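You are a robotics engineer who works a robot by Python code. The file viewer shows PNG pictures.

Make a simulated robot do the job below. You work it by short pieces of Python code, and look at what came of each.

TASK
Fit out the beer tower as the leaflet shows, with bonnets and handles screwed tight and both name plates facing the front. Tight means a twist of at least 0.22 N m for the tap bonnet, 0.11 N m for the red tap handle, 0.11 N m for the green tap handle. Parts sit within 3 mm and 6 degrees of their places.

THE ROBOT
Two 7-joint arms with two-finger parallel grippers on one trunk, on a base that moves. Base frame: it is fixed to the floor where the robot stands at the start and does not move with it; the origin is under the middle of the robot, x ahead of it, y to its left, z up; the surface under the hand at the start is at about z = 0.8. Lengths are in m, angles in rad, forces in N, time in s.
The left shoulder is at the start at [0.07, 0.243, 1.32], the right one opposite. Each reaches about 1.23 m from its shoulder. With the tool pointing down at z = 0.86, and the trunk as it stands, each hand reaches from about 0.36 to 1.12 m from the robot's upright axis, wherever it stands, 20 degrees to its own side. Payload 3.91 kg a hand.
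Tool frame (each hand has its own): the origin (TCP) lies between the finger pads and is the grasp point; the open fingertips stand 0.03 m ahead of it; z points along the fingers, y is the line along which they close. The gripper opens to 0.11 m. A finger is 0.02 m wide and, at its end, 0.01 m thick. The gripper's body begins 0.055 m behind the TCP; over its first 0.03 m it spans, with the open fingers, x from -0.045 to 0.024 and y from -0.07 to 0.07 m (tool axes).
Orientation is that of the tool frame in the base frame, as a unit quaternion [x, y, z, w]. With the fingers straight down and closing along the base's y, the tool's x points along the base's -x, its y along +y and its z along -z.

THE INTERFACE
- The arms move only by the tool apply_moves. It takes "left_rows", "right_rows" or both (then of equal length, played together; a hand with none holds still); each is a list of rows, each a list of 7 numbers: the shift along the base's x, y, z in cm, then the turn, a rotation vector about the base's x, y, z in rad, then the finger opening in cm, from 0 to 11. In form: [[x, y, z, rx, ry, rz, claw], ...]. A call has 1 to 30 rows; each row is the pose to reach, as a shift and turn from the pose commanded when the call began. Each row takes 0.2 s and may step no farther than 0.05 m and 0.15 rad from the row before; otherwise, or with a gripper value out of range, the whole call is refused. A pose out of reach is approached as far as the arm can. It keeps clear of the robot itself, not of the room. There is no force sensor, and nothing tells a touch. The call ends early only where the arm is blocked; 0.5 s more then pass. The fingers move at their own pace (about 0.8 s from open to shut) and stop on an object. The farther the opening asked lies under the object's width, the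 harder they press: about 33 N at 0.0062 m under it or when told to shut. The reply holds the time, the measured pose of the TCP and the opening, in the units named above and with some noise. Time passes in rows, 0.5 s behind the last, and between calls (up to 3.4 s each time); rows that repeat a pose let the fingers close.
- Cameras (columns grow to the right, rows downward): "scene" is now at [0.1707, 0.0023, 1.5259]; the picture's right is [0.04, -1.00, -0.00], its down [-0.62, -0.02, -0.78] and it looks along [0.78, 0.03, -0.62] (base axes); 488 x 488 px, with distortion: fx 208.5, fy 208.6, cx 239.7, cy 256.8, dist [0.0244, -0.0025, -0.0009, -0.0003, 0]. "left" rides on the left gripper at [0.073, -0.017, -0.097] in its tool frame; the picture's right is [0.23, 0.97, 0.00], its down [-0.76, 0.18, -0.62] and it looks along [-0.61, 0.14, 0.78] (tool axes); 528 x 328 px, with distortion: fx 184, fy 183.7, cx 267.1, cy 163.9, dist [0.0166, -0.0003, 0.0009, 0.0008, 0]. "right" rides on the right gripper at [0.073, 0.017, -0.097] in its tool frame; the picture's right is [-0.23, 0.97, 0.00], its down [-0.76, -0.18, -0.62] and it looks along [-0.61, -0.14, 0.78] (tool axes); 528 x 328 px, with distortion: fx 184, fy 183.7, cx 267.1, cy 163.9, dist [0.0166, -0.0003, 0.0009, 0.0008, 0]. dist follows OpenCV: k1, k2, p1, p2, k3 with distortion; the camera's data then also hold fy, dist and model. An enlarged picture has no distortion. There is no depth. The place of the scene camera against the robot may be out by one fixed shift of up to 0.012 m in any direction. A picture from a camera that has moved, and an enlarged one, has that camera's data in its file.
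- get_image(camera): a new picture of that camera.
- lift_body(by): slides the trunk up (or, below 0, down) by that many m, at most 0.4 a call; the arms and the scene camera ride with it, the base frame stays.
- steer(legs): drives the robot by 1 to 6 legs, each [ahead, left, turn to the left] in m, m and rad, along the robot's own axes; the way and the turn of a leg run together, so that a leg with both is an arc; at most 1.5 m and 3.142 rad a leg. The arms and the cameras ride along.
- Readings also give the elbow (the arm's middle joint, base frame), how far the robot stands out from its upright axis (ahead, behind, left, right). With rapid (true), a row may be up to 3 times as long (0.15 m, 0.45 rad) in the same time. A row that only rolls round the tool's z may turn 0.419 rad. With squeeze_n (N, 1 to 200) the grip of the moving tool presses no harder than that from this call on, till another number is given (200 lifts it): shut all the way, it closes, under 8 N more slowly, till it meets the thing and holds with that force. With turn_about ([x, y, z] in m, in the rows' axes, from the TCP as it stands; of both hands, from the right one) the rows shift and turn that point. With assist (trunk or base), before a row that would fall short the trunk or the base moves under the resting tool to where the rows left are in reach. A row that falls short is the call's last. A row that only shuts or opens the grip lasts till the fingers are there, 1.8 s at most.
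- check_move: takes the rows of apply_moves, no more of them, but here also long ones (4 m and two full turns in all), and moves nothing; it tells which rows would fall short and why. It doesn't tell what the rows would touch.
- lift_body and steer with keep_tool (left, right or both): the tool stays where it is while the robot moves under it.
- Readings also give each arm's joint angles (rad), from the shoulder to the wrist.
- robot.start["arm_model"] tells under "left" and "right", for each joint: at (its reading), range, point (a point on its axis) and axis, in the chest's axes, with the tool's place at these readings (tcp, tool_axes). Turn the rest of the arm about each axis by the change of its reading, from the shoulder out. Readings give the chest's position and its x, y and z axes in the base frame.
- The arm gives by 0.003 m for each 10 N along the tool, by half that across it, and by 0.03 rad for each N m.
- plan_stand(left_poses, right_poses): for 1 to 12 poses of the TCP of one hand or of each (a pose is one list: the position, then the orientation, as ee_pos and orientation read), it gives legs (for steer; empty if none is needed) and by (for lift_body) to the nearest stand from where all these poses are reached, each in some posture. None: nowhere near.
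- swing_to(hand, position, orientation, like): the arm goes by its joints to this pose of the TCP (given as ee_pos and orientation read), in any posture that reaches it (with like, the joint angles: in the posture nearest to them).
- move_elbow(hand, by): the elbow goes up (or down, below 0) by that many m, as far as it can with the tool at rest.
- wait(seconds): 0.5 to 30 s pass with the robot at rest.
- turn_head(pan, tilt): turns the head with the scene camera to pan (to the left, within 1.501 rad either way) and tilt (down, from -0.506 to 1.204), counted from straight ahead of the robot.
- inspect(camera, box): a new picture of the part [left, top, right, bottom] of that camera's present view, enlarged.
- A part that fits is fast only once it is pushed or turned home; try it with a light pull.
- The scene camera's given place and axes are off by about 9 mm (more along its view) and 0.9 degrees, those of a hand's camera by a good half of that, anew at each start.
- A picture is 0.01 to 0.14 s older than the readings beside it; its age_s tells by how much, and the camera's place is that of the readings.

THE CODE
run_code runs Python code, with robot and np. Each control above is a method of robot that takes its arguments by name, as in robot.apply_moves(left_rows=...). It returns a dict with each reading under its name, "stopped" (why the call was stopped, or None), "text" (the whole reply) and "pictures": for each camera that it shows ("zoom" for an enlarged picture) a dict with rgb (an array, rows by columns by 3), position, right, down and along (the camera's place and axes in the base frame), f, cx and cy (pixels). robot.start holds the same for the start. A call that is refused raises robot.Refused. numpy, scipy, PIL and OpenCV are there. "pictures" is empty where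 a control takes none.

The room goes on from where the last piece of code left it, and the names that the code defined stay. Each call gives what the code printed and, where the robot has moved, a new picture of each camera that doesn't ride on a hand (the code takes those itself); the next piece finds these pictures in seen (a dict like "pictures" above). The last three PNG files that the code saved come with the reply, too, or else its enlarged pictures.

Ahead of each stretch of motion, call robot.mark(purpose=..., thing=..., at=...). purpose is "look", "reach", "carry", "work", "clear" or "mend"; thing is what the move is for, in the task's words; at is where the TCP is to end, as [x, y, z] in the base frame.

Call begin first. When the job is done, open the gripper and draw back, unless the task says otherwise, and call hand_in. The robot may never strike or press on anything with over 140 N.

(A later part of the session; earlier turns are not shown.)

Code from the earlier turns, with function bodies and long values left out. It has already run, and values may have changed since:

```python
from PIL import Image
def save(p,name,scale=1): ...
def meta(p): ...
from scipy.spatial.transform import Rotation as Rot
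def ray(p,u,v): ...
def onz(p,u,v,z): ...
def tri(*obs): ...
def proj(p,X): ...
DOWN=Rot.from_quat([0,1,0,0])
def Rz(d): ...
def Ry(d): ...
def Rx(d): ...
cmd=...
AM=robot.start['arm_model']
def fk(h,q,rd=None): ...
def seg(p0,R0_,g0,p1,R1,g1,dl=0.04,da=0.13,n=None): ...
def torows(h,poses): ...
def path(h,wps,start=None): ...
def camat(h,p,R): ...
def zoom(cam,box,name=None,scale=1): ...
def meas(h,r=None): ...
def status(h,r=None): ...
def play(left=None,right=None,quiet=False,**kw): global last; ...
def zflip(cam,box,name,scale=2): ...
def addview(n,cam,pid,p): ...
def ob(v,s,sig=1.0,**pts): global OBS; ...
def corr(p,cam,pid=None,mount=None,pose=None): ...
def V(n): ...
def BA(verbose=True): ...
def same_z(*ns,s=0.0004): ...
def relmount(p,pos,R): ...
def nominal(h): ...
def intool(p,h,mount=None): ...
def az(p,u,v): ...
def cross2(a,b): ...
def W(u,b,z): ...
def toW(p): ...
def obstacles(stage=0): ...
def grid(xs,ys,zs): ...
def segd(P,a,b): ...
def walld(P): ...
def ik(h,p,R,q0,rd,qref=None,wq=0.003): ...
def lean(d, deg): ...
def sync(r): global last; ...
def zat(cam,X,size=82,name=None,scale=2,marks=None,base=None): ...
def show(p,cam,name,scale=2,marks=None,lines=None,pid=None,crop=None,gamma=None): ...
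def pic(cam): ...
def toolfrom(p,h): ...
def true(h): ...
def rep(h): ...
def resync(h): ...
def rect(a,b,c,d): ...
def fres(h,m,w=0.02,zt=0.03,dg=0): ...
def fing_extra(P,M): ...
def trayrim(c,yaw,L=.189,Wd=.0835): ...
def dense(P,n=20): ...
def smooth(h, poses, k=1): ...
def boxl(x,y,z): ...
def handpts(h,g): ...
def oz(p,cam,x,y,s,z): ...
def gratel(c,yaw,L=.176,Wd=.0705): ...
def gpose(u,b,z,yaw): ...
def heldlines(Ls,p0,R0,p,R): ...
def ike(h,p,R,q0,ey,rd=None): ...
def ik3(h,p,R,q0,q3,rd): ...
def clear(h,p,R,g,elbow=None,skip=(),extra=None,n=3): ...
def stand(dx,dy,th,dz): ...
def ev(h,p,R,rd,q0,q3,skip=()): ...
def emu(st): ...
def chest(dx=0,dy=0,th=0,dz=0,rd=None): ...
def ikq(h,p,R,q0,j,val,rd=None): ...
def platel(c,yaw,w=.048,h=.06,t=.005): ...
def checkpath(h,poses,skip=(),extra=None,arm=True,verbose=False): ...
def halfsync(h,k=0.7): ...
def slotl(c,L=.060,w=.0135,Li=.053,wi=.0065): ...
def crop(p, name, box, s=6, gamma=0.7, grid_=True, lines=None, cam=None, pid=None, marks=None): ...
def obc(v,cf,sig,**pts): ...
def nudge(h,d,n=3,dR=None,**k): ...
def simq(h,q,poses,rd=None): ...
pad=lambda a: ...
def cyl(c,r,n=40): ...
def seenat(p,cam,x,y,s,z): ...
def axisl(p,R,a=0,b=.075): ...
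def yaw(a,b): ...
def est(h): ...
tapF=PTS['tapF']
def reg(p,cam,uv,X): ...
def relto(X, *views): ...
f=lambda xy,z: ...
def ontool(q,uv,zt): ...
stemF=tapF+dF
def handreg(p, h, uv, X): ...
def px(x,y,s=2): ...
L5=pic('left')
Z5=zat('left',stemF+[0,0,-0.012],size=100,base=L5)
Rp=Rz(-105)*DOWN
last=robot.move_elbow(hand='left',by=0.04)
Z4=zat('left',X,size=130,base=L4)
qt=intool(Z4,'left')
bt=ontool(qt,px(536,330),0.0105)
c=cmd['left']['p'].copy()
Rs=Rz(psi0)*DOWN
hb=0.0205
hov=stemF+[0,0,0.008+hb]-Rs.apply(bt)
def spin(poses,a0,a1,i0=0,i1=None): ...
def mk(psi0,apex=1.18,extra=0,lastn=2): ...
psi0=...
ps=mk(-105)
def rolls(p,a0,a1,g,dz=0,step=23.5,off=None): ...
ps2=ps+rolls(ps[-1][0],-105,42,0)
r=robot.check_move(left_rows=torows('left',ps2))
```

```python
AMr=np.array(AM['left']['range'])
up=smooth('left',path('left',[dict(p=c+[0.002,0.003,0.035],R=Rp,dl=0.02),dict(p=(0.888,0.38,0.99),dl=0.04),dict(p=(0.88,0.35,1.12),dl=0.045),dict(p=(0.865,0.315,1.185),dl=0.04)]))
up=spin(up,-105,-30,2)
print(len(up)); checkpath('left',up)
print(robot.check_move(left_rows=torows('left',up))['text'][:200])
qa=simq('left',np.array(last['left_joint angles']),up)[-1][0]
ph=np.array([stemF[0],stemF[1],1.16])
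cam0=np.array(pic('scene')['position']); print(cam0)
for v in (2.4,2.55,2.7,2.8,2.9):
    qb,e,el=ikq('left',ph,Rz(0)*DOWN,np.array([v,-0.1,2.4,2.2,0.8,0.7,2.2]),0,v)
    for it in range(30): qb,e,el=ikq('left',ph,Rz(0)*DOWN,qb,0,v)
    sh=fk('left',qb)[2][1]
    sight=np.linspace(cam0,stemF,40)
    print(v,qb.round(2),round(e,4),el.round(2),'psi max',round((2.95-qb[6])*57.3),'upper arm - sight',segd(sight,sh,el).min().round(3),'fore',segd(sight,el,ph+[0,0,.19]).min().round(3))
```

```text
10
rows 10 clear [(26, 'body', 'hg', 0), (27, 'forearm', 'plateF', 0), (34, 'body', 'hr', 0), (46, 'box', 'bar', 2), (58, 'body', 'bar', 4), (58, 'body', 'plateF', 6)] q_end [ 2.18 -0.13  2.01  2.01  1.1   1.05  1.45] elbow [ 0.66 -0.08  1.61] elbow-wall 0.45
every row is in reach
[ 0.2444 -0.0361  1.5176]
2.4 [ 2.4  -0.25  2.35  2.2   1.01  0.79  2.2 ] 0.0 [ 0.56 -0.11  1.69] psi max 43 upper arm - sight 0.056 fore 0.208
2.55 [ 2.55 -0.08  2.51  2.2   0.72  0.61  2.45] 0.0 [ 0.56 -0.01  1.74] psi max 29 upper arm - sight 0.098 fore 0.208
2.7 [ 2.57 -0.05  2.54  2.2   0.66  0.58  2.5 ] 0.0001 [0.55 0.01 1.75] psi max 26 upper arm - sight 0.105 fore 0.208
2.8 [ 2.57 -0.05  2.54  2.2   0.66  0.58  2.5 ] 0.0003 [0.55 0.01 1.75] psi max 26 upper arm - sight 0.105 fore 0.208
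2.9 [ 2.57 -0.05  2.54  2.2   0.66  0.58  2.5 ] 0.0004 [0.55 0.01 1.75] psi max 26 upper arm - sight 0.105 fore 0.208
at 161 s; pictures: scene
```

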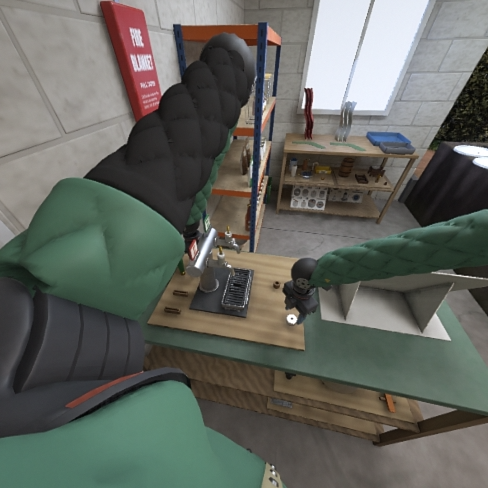

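```python
psi0=33; Rs=Rz(psi0)*DOWN
ph=stemF+[0,0,0.028+hb]-Rs.apply(bt); print(ph)
qb=np.array([2.45,-0.2,2.4,2.2,0.9,0.7,2.8])
for it in range(20): qb,e,el=ikq('left',ph,Rs,qb,0,2.46)
print(qb.round(2),e,el)
for f in np.linspace(0,1,9):
    t,Rt,J=fk('left',qa+(qb-qa)*f); R_=Rot.from_matrix(Rt); print(t.round(3),np.degrees(np.arccos(-Rt[2,2])).round(1),clear('left',t,R_,3.4,J[3],n=2))
for q,e,el in simq('left',qb,[(ph-[0,0,z],Rs,0) for z in (0.02,0.04,0.06,0.08)]):
    print(q.round(2),round(e,4),el.round(2),segd(sight,fk('left',q)[2][1],el).min().round(3))
```

```text
[0.8066 0.1685 1.1546]
[ 2.46 -0.18  2.43  2.2   0.92  0.7   2.86] 3.560309483776932e-10 [ 0.5633 -0.0693  1.7118]
[0.854 0.32  1.192] 0.7 [(69, 'tip', 'plateF'), (100, 'finger', 'plateF')]
[0.848 0.303 1.185] 0.8 [(54, 'tip', 'plateF'), (89, 'finger', 'plateF')]
[0.841 0.286 1.178] 1.0 [(44, 'tip', 'plateF'), (81, 'finger', 'plateF')]
[0.834 0.268 1.173] 1.2 [(37, 'tip', 'plateF'), (75, 'finger', 'plateF')]
[0.827 0.25  1.169] 1.2 [(35, 'tip', 'plateF'), (63, 'tip', 'leverF')]
[0.82  0.231 1.166] 1.2 [(29, 'tip', 'plateF'), (46, 'tip', 'leverF')]
[0.812 0.212 1.163] 1.0 [(29, 'tip', 'plateF'), (33, 'tip', 'leverF')]
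[0.804 0.193 1.162] 0.8 [(30, 'tip', 'leverF'), (36, 'tip', 'plateF')]
[0.796 0.174 1.162] 0.7 [(30, 'tip', 'leverF'), (51, 'tip', 'plateF')]
[ 2.44 -0.15  2.45  2.2   0.95  0.66  2.84] 0.0 [ 0.58 -0.06  1.7 ] 0.075
[ 2.42 -0.13  2.47  2.2   0.97  0.62  2.82] 0.0 [ 0.59 -0.05  1.7 ] 0.076
[ 2.4  -0.1   2.49  2.2   1.    0.58  2.79] 0.0 [ 0.61 -0.05  1.69] 0.078
[ 2.38 -0.07  2.52  2.2   1.02  0.55  2.77] 0.0 [ 0.62 -0.04  1.68] 0.079
at 161 s; pictures: none, as the robot has not moved
```

```python
ph=stemF+[0,0,0.046+hb]-Rs.apply(bt)
for it in range(20): qb,e,el=ikq('left',ph,Rs,qb,0,2.48)
print(ph,qb.round(2))
robot.mark(purpose='carry',thing='tap bonnet',at=[float(tapF[0]),float(tapF[1]),1.08])
play(left=up)
last=robot.swing_to(hand='left',position=ph.tolist(),orientation=Rs.as_quat().tolist(),like=qb.tolist())
cmd['left']=dict(p=ph.copy(),R=Rs,g=0); status('left')
L5=pic('left'); show(L5,'left','l.png',2,marks={'stemF':stemF,'tapF':tapF})
Z5=zat('left',stemF,size=130,base=L5); show(Z5,'left','z.png',2,marks={'stemF':stemF,'tapF':tapF},lines=[cyl(tapF+[0,0,0.008],0.01125)],gamma=0.8)
S5=zat('scene',stemF,size=60); show(S5,'scene','s.png',2,marks={'stemF':stemF,'tapF':tapF},gamma=0.8)
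print(est('left')[0],toolfrom(Z5,'left')[0]); print(last['text'])
```

```text
[0.8066 0.1685 1.1726] [ 2.48 -0.2   2.41  2.2   0.89  0.73  2.88]
Traceback (most recent call last):
  File "code133", line 5, in <module>
    play(left=up)
    ~~~~^^^^^^^^^
  File "code9", line 17, in play
    r=robot.apply_moves(**args,**kw);last=r
Refused: row 3 steps farther than a row can; nothing moved
at 161 s; pictures: scene
```

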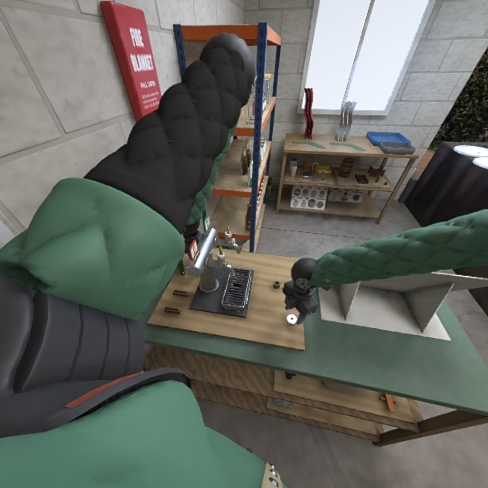

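```python
up=spin(up,-105,-40,2)
robot.mark(purpose='carry',thing='tap bonnet',at=[float(tapF[0]),float(tapF[1]),1.08])
play(left=up)
last=robot.swing_to(hand='left',position=ph.tolist(),orientation=Rs.as_quat().tolist(),like=qb.tolist())
cmd['left']=dict(p=ph.copy(),R=Rs,g=0); status('left')
L5=pic('left'); show(L5,'left','l.png',2,marks={'stemF':stemF,'tapF':tapF})
Z5=zat('left',stemF,size=130,base=L5); show(Z5,'left','z.png',2,marks={'stemF':stemF,'tapF':tapF},lines=[cyl(tapF+[0,0,0.008],0.01125)],gamma=0.8)
S5=zat('scene',stemF,size=60); show(S5,'scene','s.png',2,marks={'stemF':stemF,'tapF':tapF},gamma=0.8)
print(est('left')[0],toolfrom(Z5,'left')[0]); print(last['text'])
```

```text
t=163.6 left p=[0.8649 0.3158 1.1847] err_mm=[-0.1  0.8 -0.3] rerr_deg=[ 0.18 -0.19  0.01] gap=0.0339 q=[2.152, -0.133, 1.986, 2.002, 1.138, 1.068, 1.248] stopped=None
t=166.3 left p=[0.8062 0.168  1.1729] err_mm=[-0.4446 -0.4762  0.3113] rerr_deg=[-0.32  0.26 -0.01] gap=0.0339 q=[2.438, -0.222, 2.368, 2.189, 0.967, 0.775, 2.812] stopped=None
[0.8068 0.1677 1.1724] [0.8073 0.1674 1.1727]
t: 166.3
left_ee_pos: [0.8062, 0.168, 1.1729]
left_orientation: [-0.284, 0.959, -0.002, -0.003]
left_finger_gap: 0.0339
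left_joint angles: [2.438, -0.222, 2.368, 2.189, 0.967, 0.775, 2.812]
left_elbow: [0.5414, -0.0952, 1.7134]
right_ee_pos: [0.6781, -0.1059, 0.8867]
right_orientation: [0.917, -0.398, 0.0, 0.0]
right_finger_gap: 0.0517
right_joint angles: [1.778, -0.061, -2.255, 1.831, -1.534, 0.852, 2.182]
right_elbow: [0.5519, -0.4638, 1.4092]
trunk travel left (down, up): [-0.766, 0.174]
robot x, y, heading: [0.0818, -0.0393, -0.444]
stands out: [0.693, 0.27, 0.565, 0.315]
chest position: [0.098, -0.0435, 1.3206]
chest axes: [[0.9027, -0.4301, -0.0095], [0.4301, 0.9028, -0.002], [0.0094, -0.0023, 1.0]]
head pan, tilt: [0.721, 0.75]
at 166 s; pictures: scene, l.png, z.png, s.png
```

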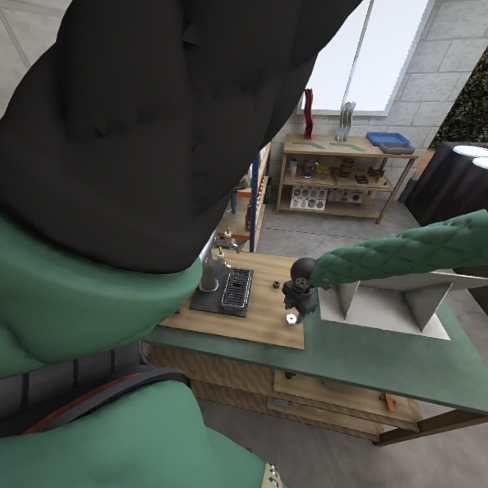

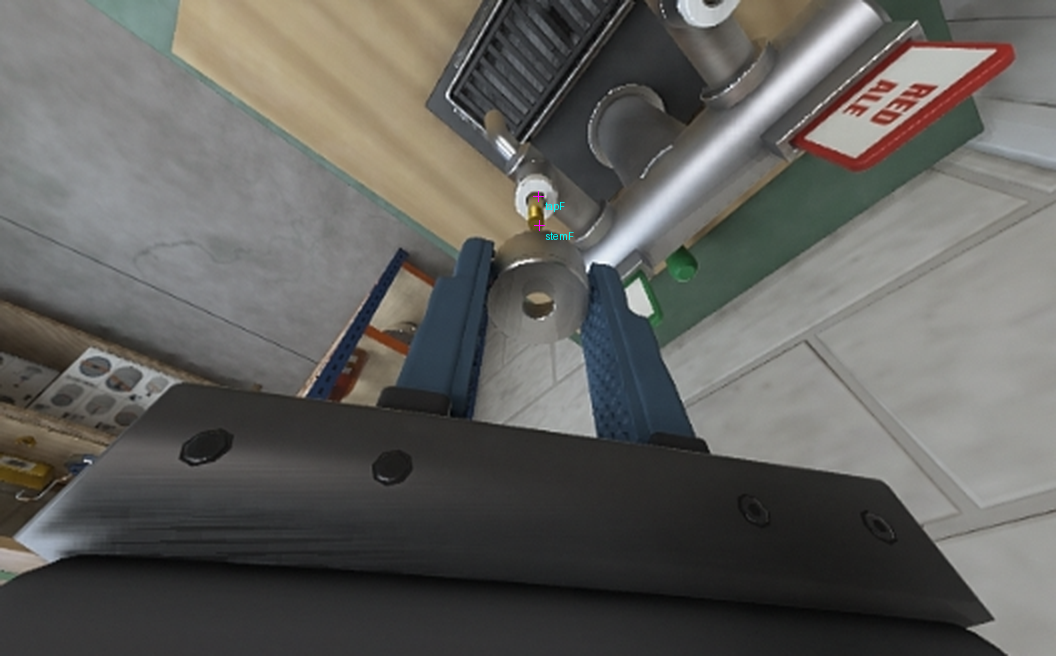

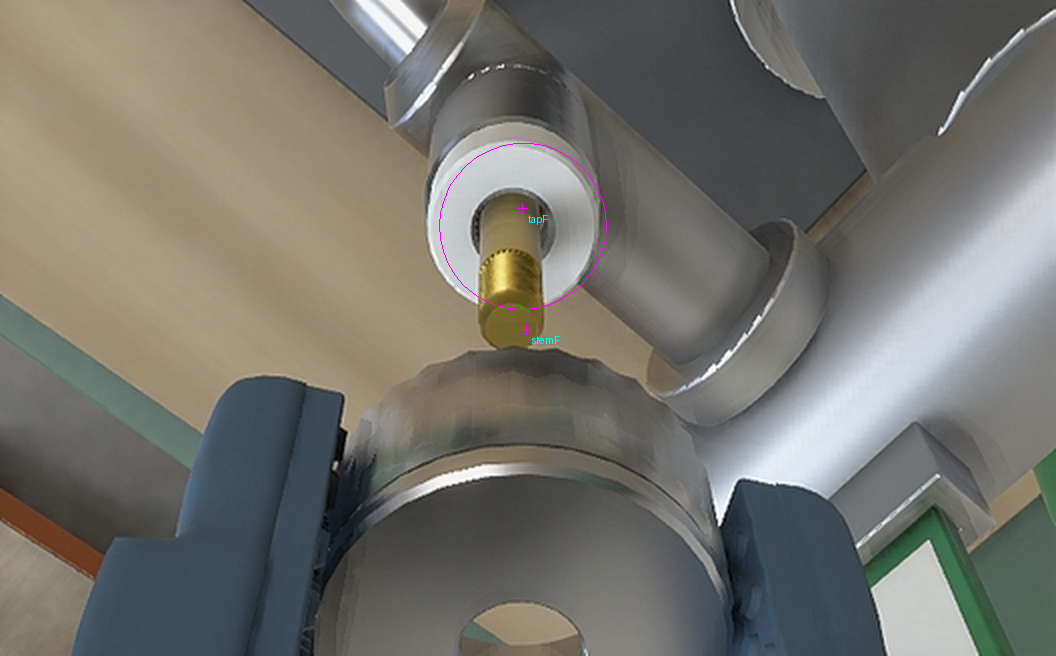

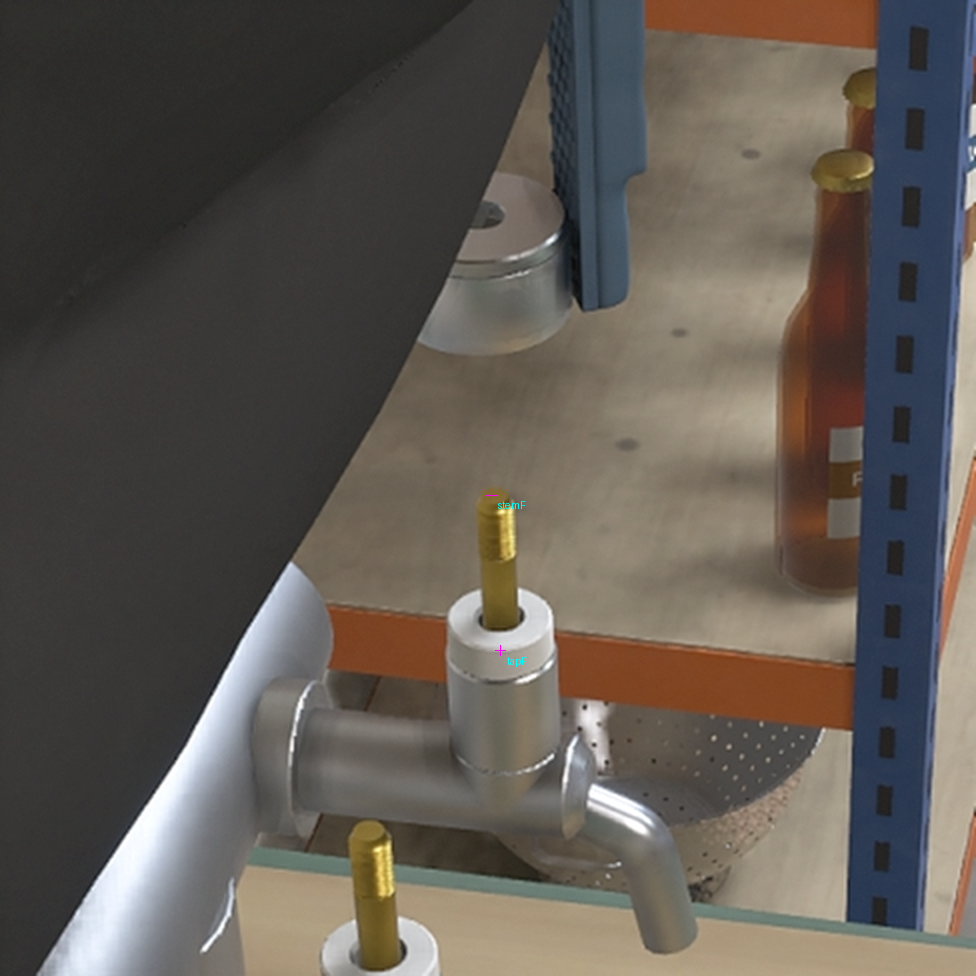

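```python
pt,Rt,q=handreg(Z5,'left',px(513,226),tapF+[0,0,0.008])
top=pt+Rt.apply(bt); print('bonnet top - stem top',((top-stemF)*1000).round(2))
print('stem top seen',((onz(q,*px(513,325),stemF[2])-stemF)*1000).round(2))
d=stemF+[0,0,0.006]-top; d[:2]+=0.5*(onz(q,*px(513,325),stemF[2])-stemF)[:2]; print(d)
cc=cmd['left']['p'].copy()
play(left=path('left',[dict(p=cc+d+[0,0,0.02],n=2),dict(p=cc+d,n=3)]))
L6=pic('left')
Z6=zat('left',stemF+[0,0,-0.012],size=140,base=L6); show(Z6,'left','z.png',2,marks={'stemF':stemF,'tapF':tapF},lines=[cyl(tapF+[0,0,0.008],0.01125)],gamma=0.8)
S6=zat('scene',stemF-[0,0,0.015],size=45); show(S6,'scene','s.png',2,marks={'stemF':stemF,'tapF':tapF},gamma=0.8)
print(est('left')[0],toolfrom(Z6,'left')[0])
```

```text
bonnet top - stem top [ 0.07  0.17 66.32]
stem top seen [ 0.01 -0.26  0.  ]
[-0.0001 -0.0003 -0.0603]
t=167.8 left p=[0.8054 0.1687 1.1133] err_mm=[-1.1832  0.521   1.0295] rerr_deg=[-0.14  0.08 -0.12] gap=0.0339 q=[2.344, -0.194, 2.396, 2.197, 1.11, 0.716, 2.702] stopped=None
[0.8055 0.168  1.1125] [0.8056 0.1673 1.1125]
at 168 s; pictures: scene, z.png, s.png
```

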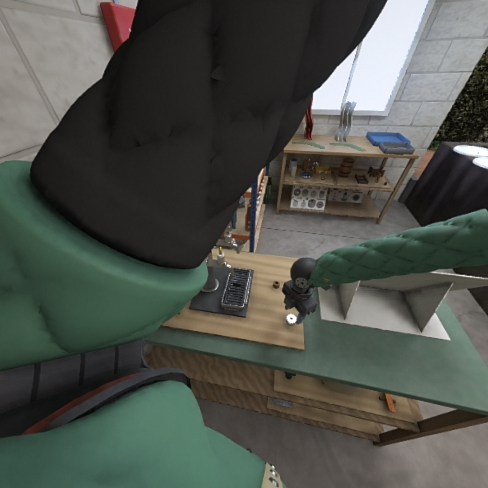

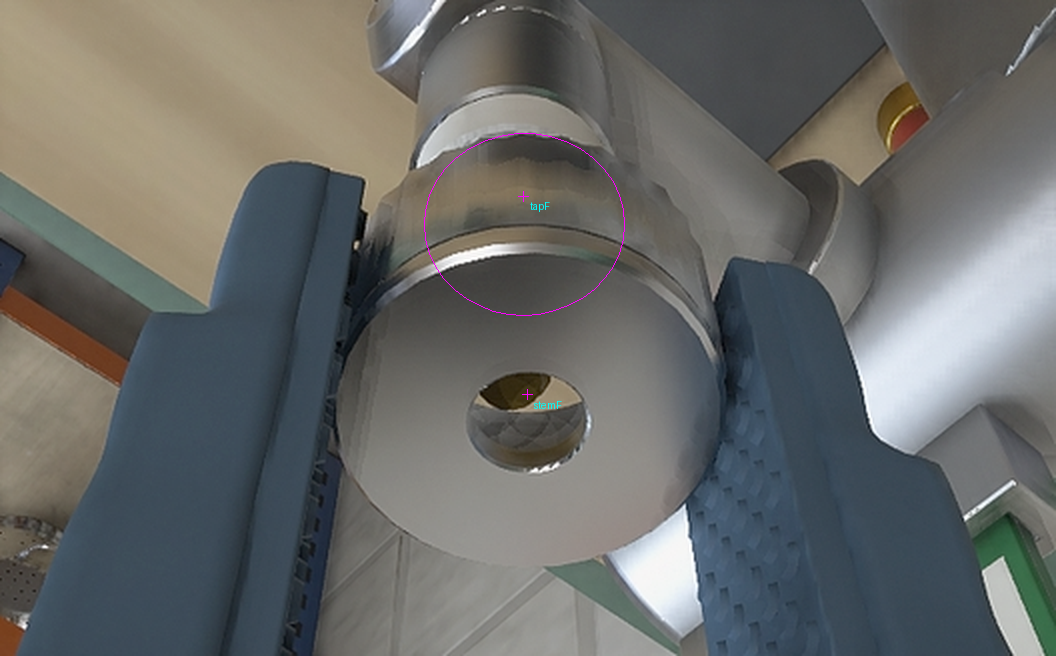

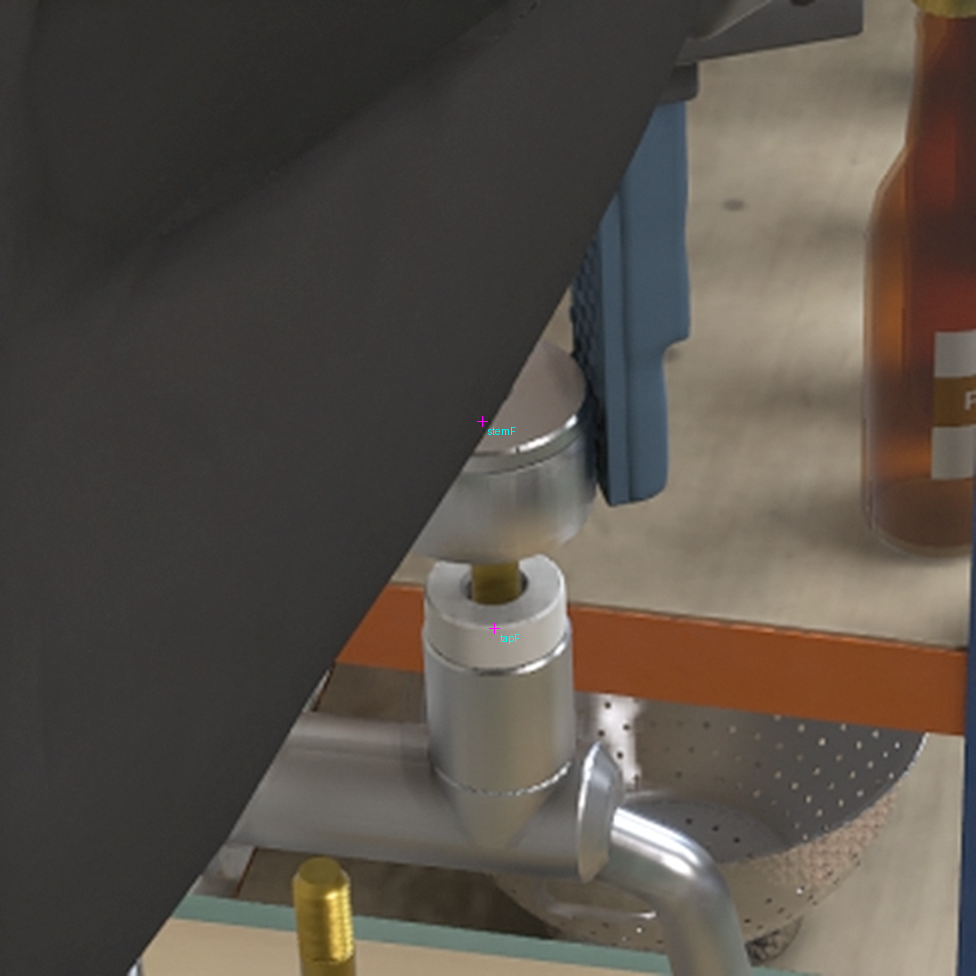

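```python
qt=intool(Z6,'left'); bt=ontool(qt,px(530,423),0.0105); print(bt)
pe,Re=est('left'); zt=pe[2]-stemF[2]
tip=ontool(qt,px(514,409),zt+0.0003)+[0.0034,0,0]; print('tip in tool',tip)
off=Re.apply((tip-bt)*[1,1,0]); print('stem - hole',off*1000, 'est: tap-axis',(tapF-(pe+Re.apply(bt)))[:2]*1000)
# neck: near edge of its top ring
nk=ontool(qt,px(513,87),pe[2]-tapF[2])-[0.012,0,0]; print('neck in tool',nk, Re.apply((nk-bt)*[1,1,0])*1000)
```

```text
[-0.0011  0.0001  0.0105]
tip in tool [-0.0011 -0.0005  0.0172]
stem - hole [ 0.366  -0.5347  0.001 ] est: tap-axis [1.1098 0.1292]
neck in tool [-0.0021 -0.0039  0.058 ] [ 3.0226 -2.8369  0.0017]
at 168 s; pictures: none, as the robot has not moved
```

```python
cc=cmd['left']['p'].copy()
play(left=path('left',[dict(p=cc+[0.001,-0.0008,-0.001],n=2),dict(p=cc+[0.001,-0.0008,-0.018],n=5)]))
L7=pic('left')
Z7=zat('left',tapF+[0,0,0.018],size=150,base=L7); show(Z7,'left','z.png',2,marks={'stemF':stemF,'tapF':tapF},lines=[cyl(tapF,0.012)],gamma=0.8)
S7=zat('scene',tapF+[0,0,0.012],size=40); show(S7,'scene','s.png',2,marks={'stemF':stemF,'tapF':tapF},gamma=0.8)
print(est('left')[0],toolfrom(Z7,'left')[0],cmd['left']['p'])
```

```text
t=169.7 left p=[0.8079 0.1696 1.094 ] err_mm=[ 0.3168  2.221  -0.2705] rerr_deg=[-0.14  0.08 -0.12] gap=0.0339 q=[2.286, -0.209, 2.379, 2.19, 1.189, 0.74, 2.648] stopped=None
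[0.8082 0.1683 1.0929] [0.8085 0.1669 1.0927] [0.8076 0.1674 1.0943]
at 170 s; pictures: scene, z.png, s.png
```

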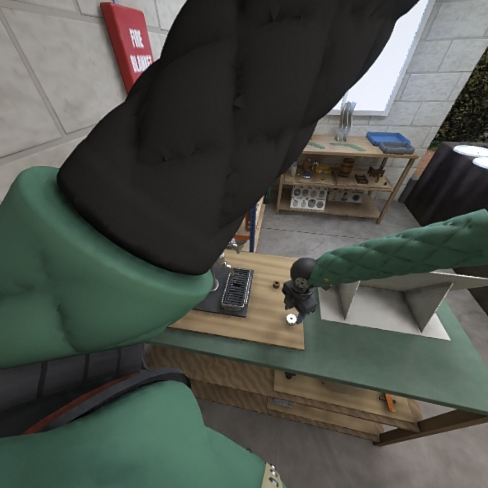

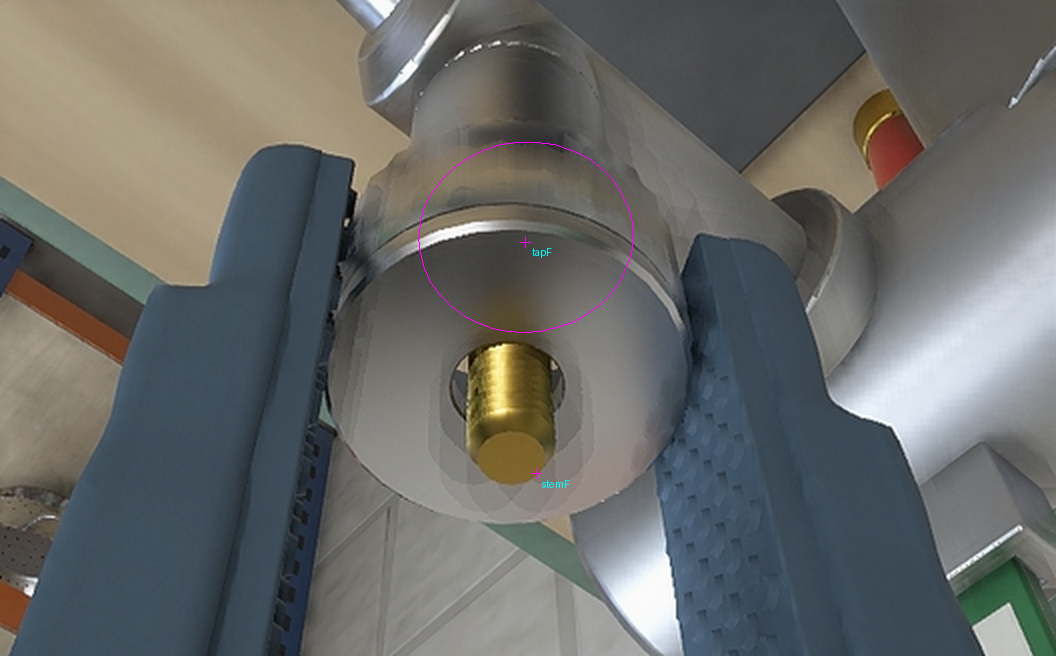

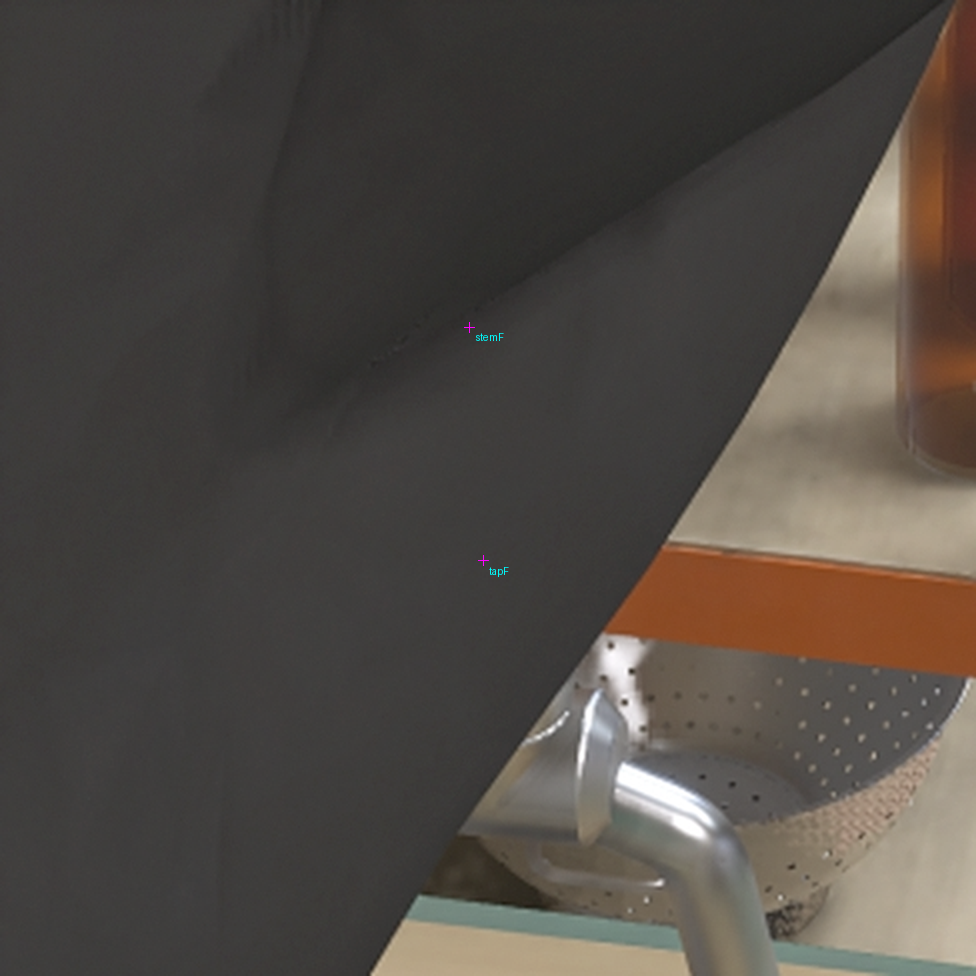

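```python
qt=intool(Z7,'left'); pe,Re=est('left')
print('hole',ontool(qt,px(507,387),0.0105),'tip',ontool(qt,px(511,458),pe[2]-stemF[2]))
o=np.array([0.974,-0.227,0])
nk=ontool(qt,px(509,41),pe[2]-1.034)-0.012*o; print('neck foot',nk)
def zstat(h,n=4):
    P=[];Q=[]
    for i in range(n):
        p=pic(h); pt,Rt=toolfrom(p,h); P.append(pt)
    return np.mean(P,0)
nudge('left',(-0.0007,-0.0003,-0.0095),n=4)
L8=pic('left')
Z8=zat('left',tapF+[0,0,0.018],size=150,base=L8); show(Z8,'left','z.png',2,marks={'stemF':stemF,'tapF':tapF},lines=[cyl(tapF,0.012)],gamma=0.8)
print(est('left')[0],toolfrom(Z8,'left')[0],cmd['left']['p'])
```

```text
hole [-0.0009 -0.0001  0.0105] tip [ 0.0009 -0.0003 -0.0026]
neck foot [ 0.0023 -0.0002  0.0589]
t=171.0 left p=[0.807  0.1666 1.0848] err_mm=[ 0.1168 -0.479   0.0295] rerr_deg=[-0.14  0.08 -0.12] gap=0.0339 q=[2.274, -0.204, 2.389, 2.19, 1.208, 0.726, 2.634] stopped=None
[0.8077 0.1667 1.0838] [0.8085 0.1668 1.0836] [0.8069 0.1671 1.0848]
at 171 s; pictures: scene, z.png
```

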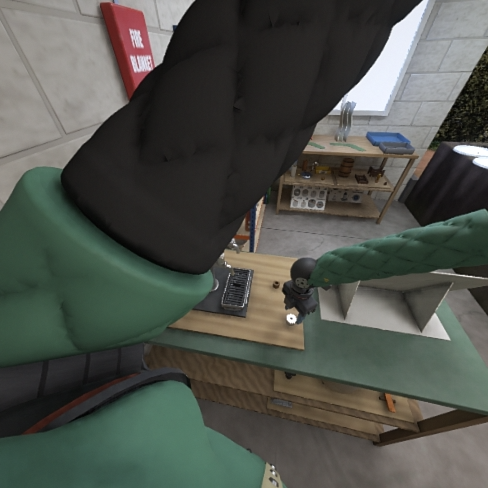

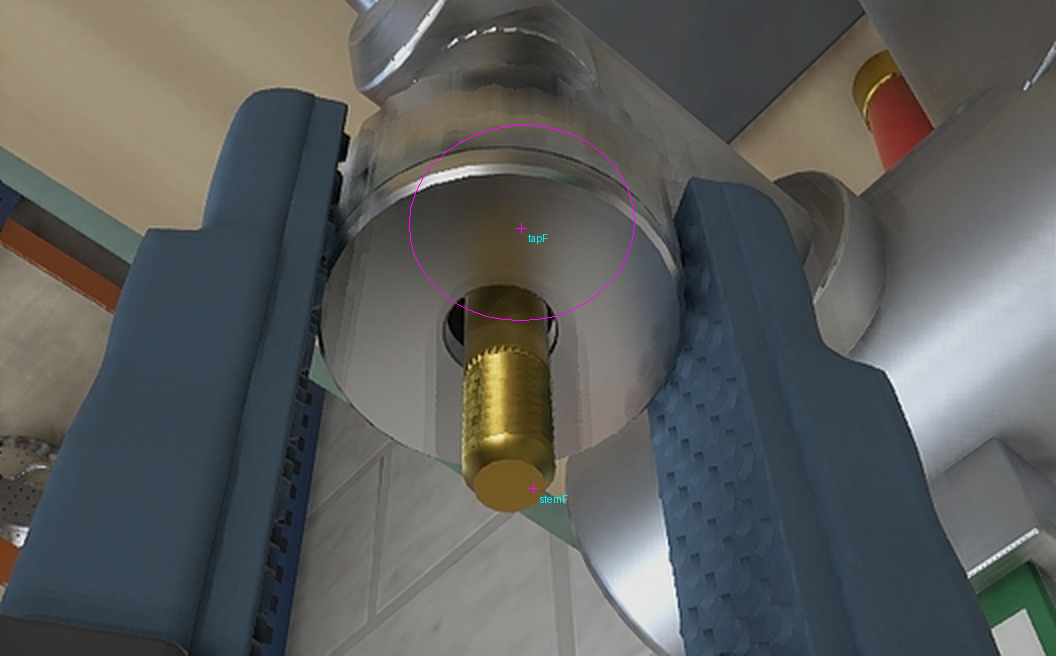

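```python
qt=intool(Z8,'left'); pe,Re=est('left')
print('hole',ontool(qt,px(500,327),0.0105),'tip',ontool(qt,px(508,486),pe[2]-stemF[2]))
nudge('left',(-0.0002,0.0003,-0.005),n=3)
def look(h,X,name='z.png',size=150):
    L=pic(h); Z=zat(h,X,size=size,base=L); show(Z,h,name,2,gamma=0.8)
    pe,Re=est(h); print('est',pe.round(4),'reading',np.round(last[h+'_ee_pos'],4),'cmd',cmd[h]['p'].round(4),'dz mm',round((pe[2]-cmd[h]['p'][2])*1000,1))
    return Z
Z9=look('left',tapF+[0,0,0.018])
```

```text
hole [-0.0005 -0.0002  0.0105] tip [-0.0006  0.0002 -0.0118]
t=171.6 left p=[0.8083 0.1684 1.0829] err_mm=[1.6168 1.021  3.1295] rerr_deg=[-0.14  0.08 -0.12] gap=0.0341 q=[2.271, -0.201, 2.391, 2.189, 1.213, 0.723, 2.63] stopped=None
est [0.8075 0.168  1.0815] reading [0.8083 0.1684 1.0829] cmd [0.8067 0.1674 1.0798] dz mm 1.7
at 172 s; pictures: scene, z.png
```

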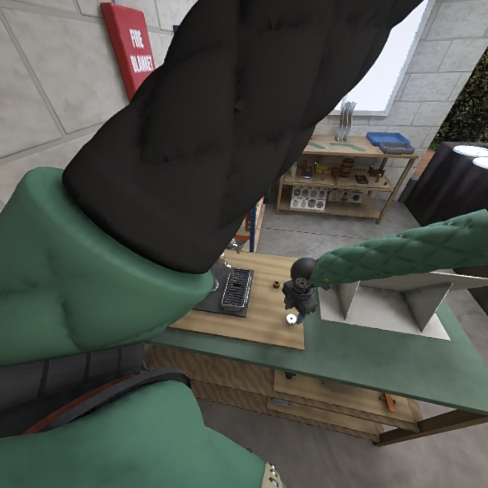

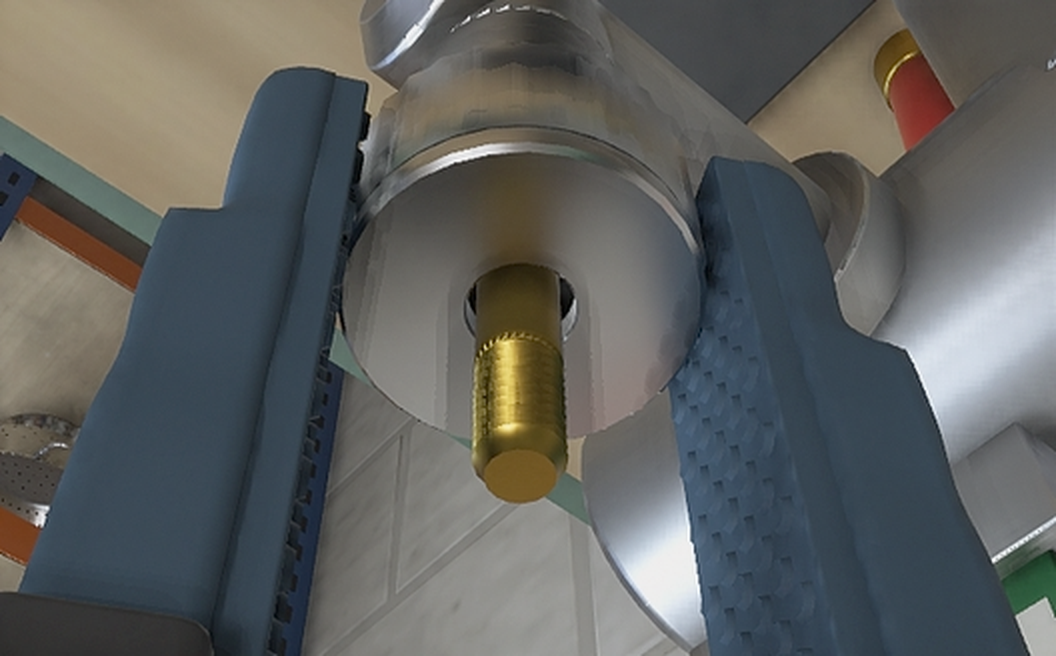

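```python
psi=33
def turn(h,a1,step=23.0,**kw):
    global psi
    c=cmd[h]; n=int(np.ceil(abs(a1-psi)/step))
    ps=[(c['p'].copy(),Rz((a1-psi)*(i+1)/n)*c['R'],c['g']) for i in range(n)]
    r=play(**{h:ps},**kw); psi=a1
    return r
robot.mark(purpose='work',thing='tap bonnet',at=[float(tapF[0]),float(tapF[1]),1.077])
turn('left',-117,squeeze_n=20)
Z10=look('left',tapF+[0,0,0.018])
print(last['text'])
```

```text
t=173.5 left p=[0.8078 0.1686 1.0807] err_mm=[1.1168 1.221  0.9295] rerr_deg=[ 0.28 -0.23  0.18] gap=0.034 q=[2.421, -0.01, 2.557, 2.19, 0.918, 0.485, 0.239] stopped=None
est [0.8079 0.1684 1.0805] reading [0.8078 0.1686 1.0807] cmd [0.8067 0.1674 1.0798] dz mm 0.8
t: 173.5
left_ee_pos: [0.8078, 0.1686, 1.0807]
left_orientation: [0.852, 0.524, 0.003, -0.001]
left_finger_gap: 0.034
left_joint angles: [2.421, -0.01, 2.557, 2.19, 0.918, 0.485, 0.239]
left_elbow: [0.6031, -0.0041, 1.7063]
right_ee_pos: [0.6784, -0.1055, 0.8852]
right_orientation: [0.917, -0.398, -0.001, 0.001]
right_finger_gap: 0.0517
right_joint angles: [1.778, -0.059, -2.255, 1.833, -1.536, 0.85, 2.182]
right_elbow: [0.5499, -0.462, 1.4099]
left joints allow a turn about the tool's z of: [3.142, -2.967]
trunk travel left (down, up): [-0.766, 0.174]
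robot x, y, heading: [0.0819, -0.0393, -0.444]
stands out: [0.693, 0.27, 0.601, 0.314]
chest position: [0.0975, -0.0424, 1.3204]
chest axes: [[0.9027, -0.4302, -0.0092], [0.4302, 0.9027, -0.0034], [0.0098, -0.0009, 1.0]]
head pan, tilt: [0.721, 0.75]
at 173 s; pictures: scene, z.png
```

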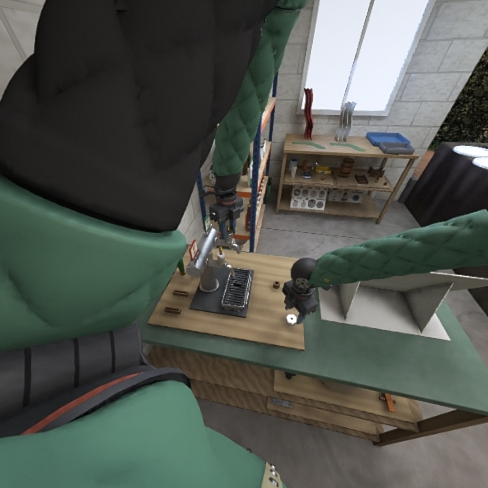

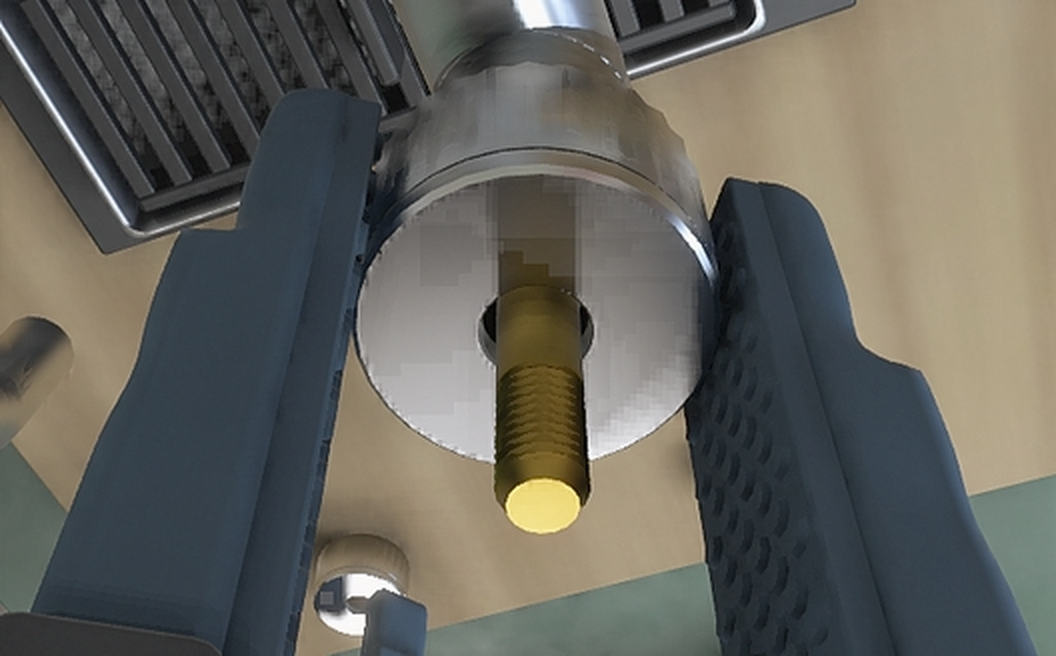

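```python
def prot(Z,h,hole,tip,zt=0.0105):
    qt=intool(Z,h); H=ontool(qt,px(*hole),zt)
    o,d=ray(qt,*px(*tip)) if False else (None,None)
    zs=np.linspace(-0.03,0.01,801); e=[np.linalg.norm((ontool(qt,px(*tip),z)-H)[:2]) for z in zs]; i=int(np.argmin(e))
    return H.round(4),round((zt-zs[i])*1000,2),round(e[i]*1000,2)
print(prot(Z9,'left',(521,306),(521,475)),prot(Z10,'left',(537,329),(543,505)))
S=zat('scene',tapF+[0,0,0.012],size=40); show(S,'scene','s.png',2,marks={'stemF':stemF,'tapF':tapF},gamma=0.8)
```

```text
(array([-0.0005, -0.0002,  0.0105]), np.float64(23.6), np.float64(0.25)) (array([-0.0007,  0.    ,  0.0105]), np.float64(24.45), np.float64(0.2))
at 173 s; pictures: s.png
```

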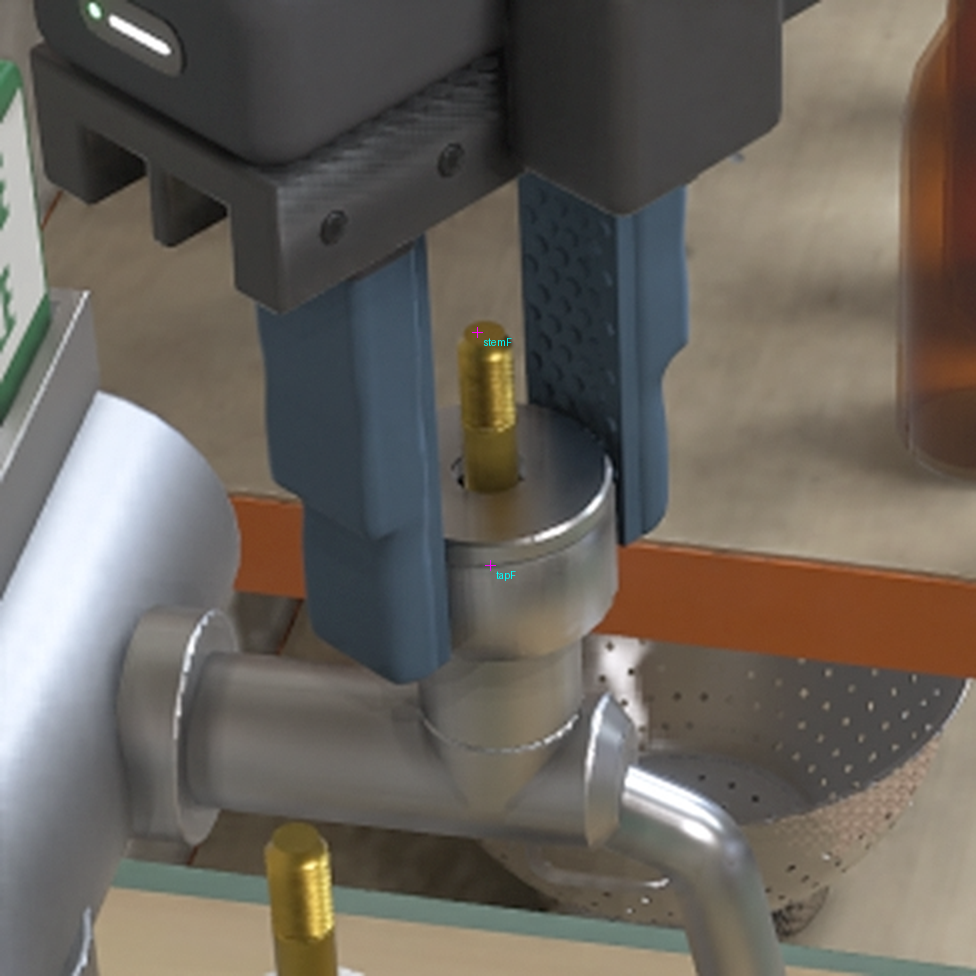

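```python
def turn(h,a1,dz=0,step=23.0,g=None,**kw):
    global psi
    c=cmd[h]; n=int(np.ceil(abs(a1-psi)/step))
    ps=[(c['p']+[0,0,dz*(i+1)/n],Rz((a1-psi)*(i+1)/n)*c['R'],c['g'] if g is None else g) for i in range(n)]
    r=play(**{h:ps},**kw); psi=a1
    return r
try:
    turn('left',-290,dz=-0.001)
except robot.Refused as e:
    print('refused',e); turn('left',-290)
Z11=look('left',tapF+[0,0,0.018])
S=zat('scene',tapF+[0,0,0.012],size=40); show(S,'scene','s.png',2,marks={'stemF':stemF,'tapF':tapF},gamma=0.8)
print(last['text'])
```

```text
t=175.5 left p=[0.8076 0.1683 1.0806] err_mm=[0.9168 0.921  1.8295] rerr_deg=[-0.13  0.19  0.3 ] gap=0.034 q=[2.423, -0.003, 2.56, 2.187, 0.904, 0.487, -2.768] stopped=None
est [0.8076 0.167  1.0802] reading [0.8076 0.1683 1.0806] cmd [0.8067 0.1674 1.0788] dz mm 1.5
t: 175.5
left_ee_pos: [0.8076, 0.1683, 1.0806]
left_orientation: [-0.576, 0.818, 0.0, -0.002]
left_finger_gap: 0.034
left_joint angles: [2.423, -0.003, 2.56, 2.187, 0.904, 0.487, -2.768]
left_elbow: [0.6048, 0.0009, 1.7076]
right_ee_pos: [0.6783, -0.1058, 0.885]
right_orientation: [0.917, -0.398, 0.0, 0.0]
right_finger_gap: 0.0517
right_joint angles: [1.778, -0.059, -2.255, 1.833, -1.534, 0.852, 2.182]
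right_elbow: [0.5499, -0.462, 1.4099]
left joints allow a turn about the tool's z of: [0.175, -6.109]
trunk travel left (down, up): [-0.766, 0.174]
robot x, y, heading: [0.0818, -0.0394, -0.444]
stands out: [0.693, 0.27, 0.566, 0.315]
chest position: [0.098, -0.045, 1.3202]
chest axes: [[0.9027, -0.4302, -0.0093], [0.4302, 0.9027, -0.0025], [0.0095, -0.0017, 1.0]]
head pan, tilt: [0.721, 0.75]
at 175 s; pictures: scene, z.png, s.png
```

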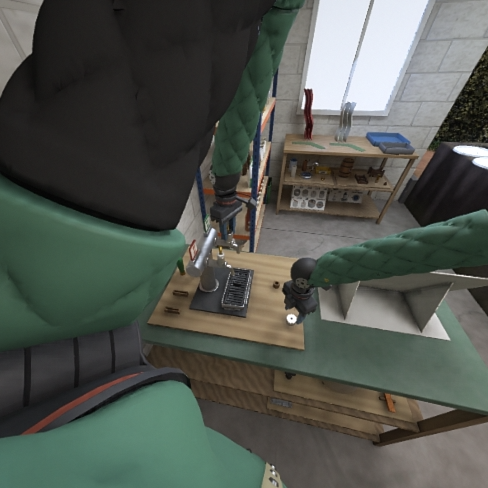

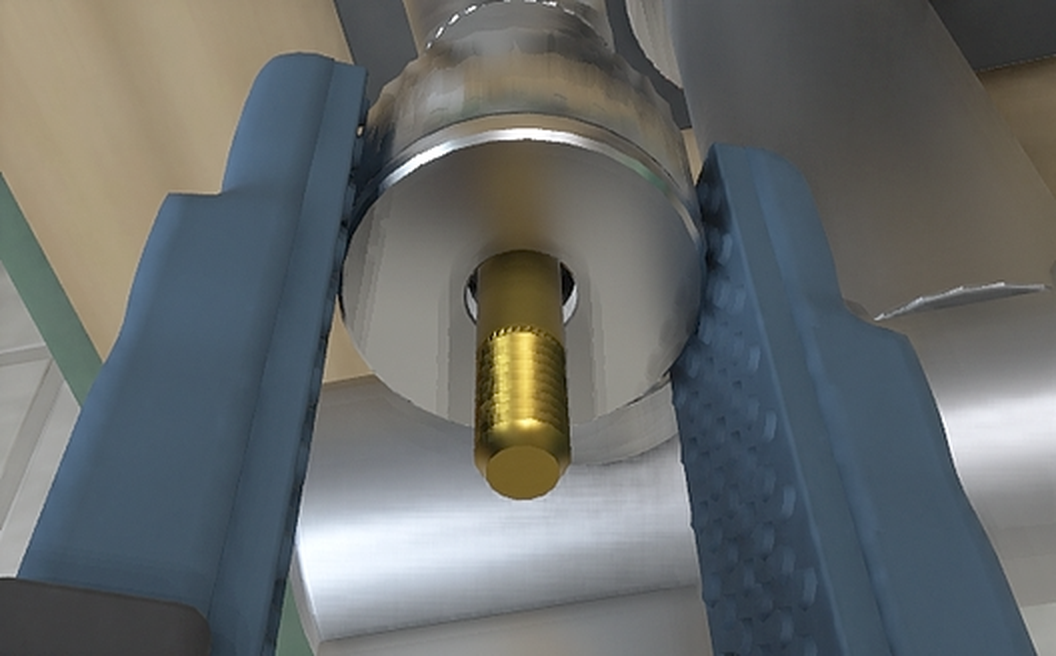

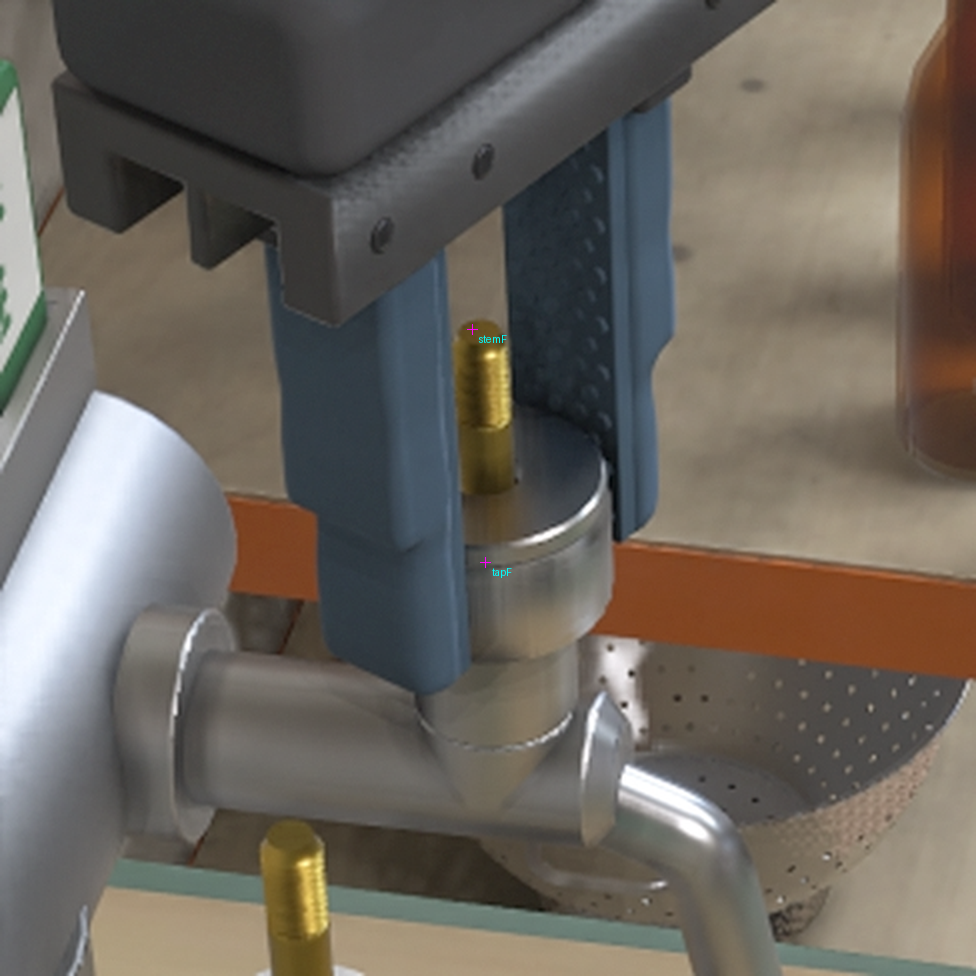

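```python
print(prot(Z11,'left',(521,293),(524,472)))
import cv2
def rect(Z,h,zt,c=(0,0),half=0.022,n=440,gamma=0.7):
    qt=intool(Z,h)
    g=np.linspace(-half,half,n); Y,Xx=np.meshgrid(g,-g)
    P=np.c_[Xx.ravel()+c[0],Y.ravel()+c[1],np.full(n*n,zt)]
    uv=proj(qt,P).astype(np.float32).reshape(n,n,2)
    a=cv2.remap(Z['rgb'],uv[...,0],uv[...,1],cv2.INTER_CUBIC)
    return (255*(a/255.)**gamma).astype(np.uint8)
ims=[rect(Z,'left',0.031,half=0.021,n=700)[:300] for Z in (Z6,Z9,Z10,Z11)]
Image.fromarray(np.vstack(ims)).save('c.png')
```

```text
(array([-0.0006, -0.0002,  0.0105]), np.float64(24.8), np.float64(0.02))
at 175 s; pictures: c.png
```

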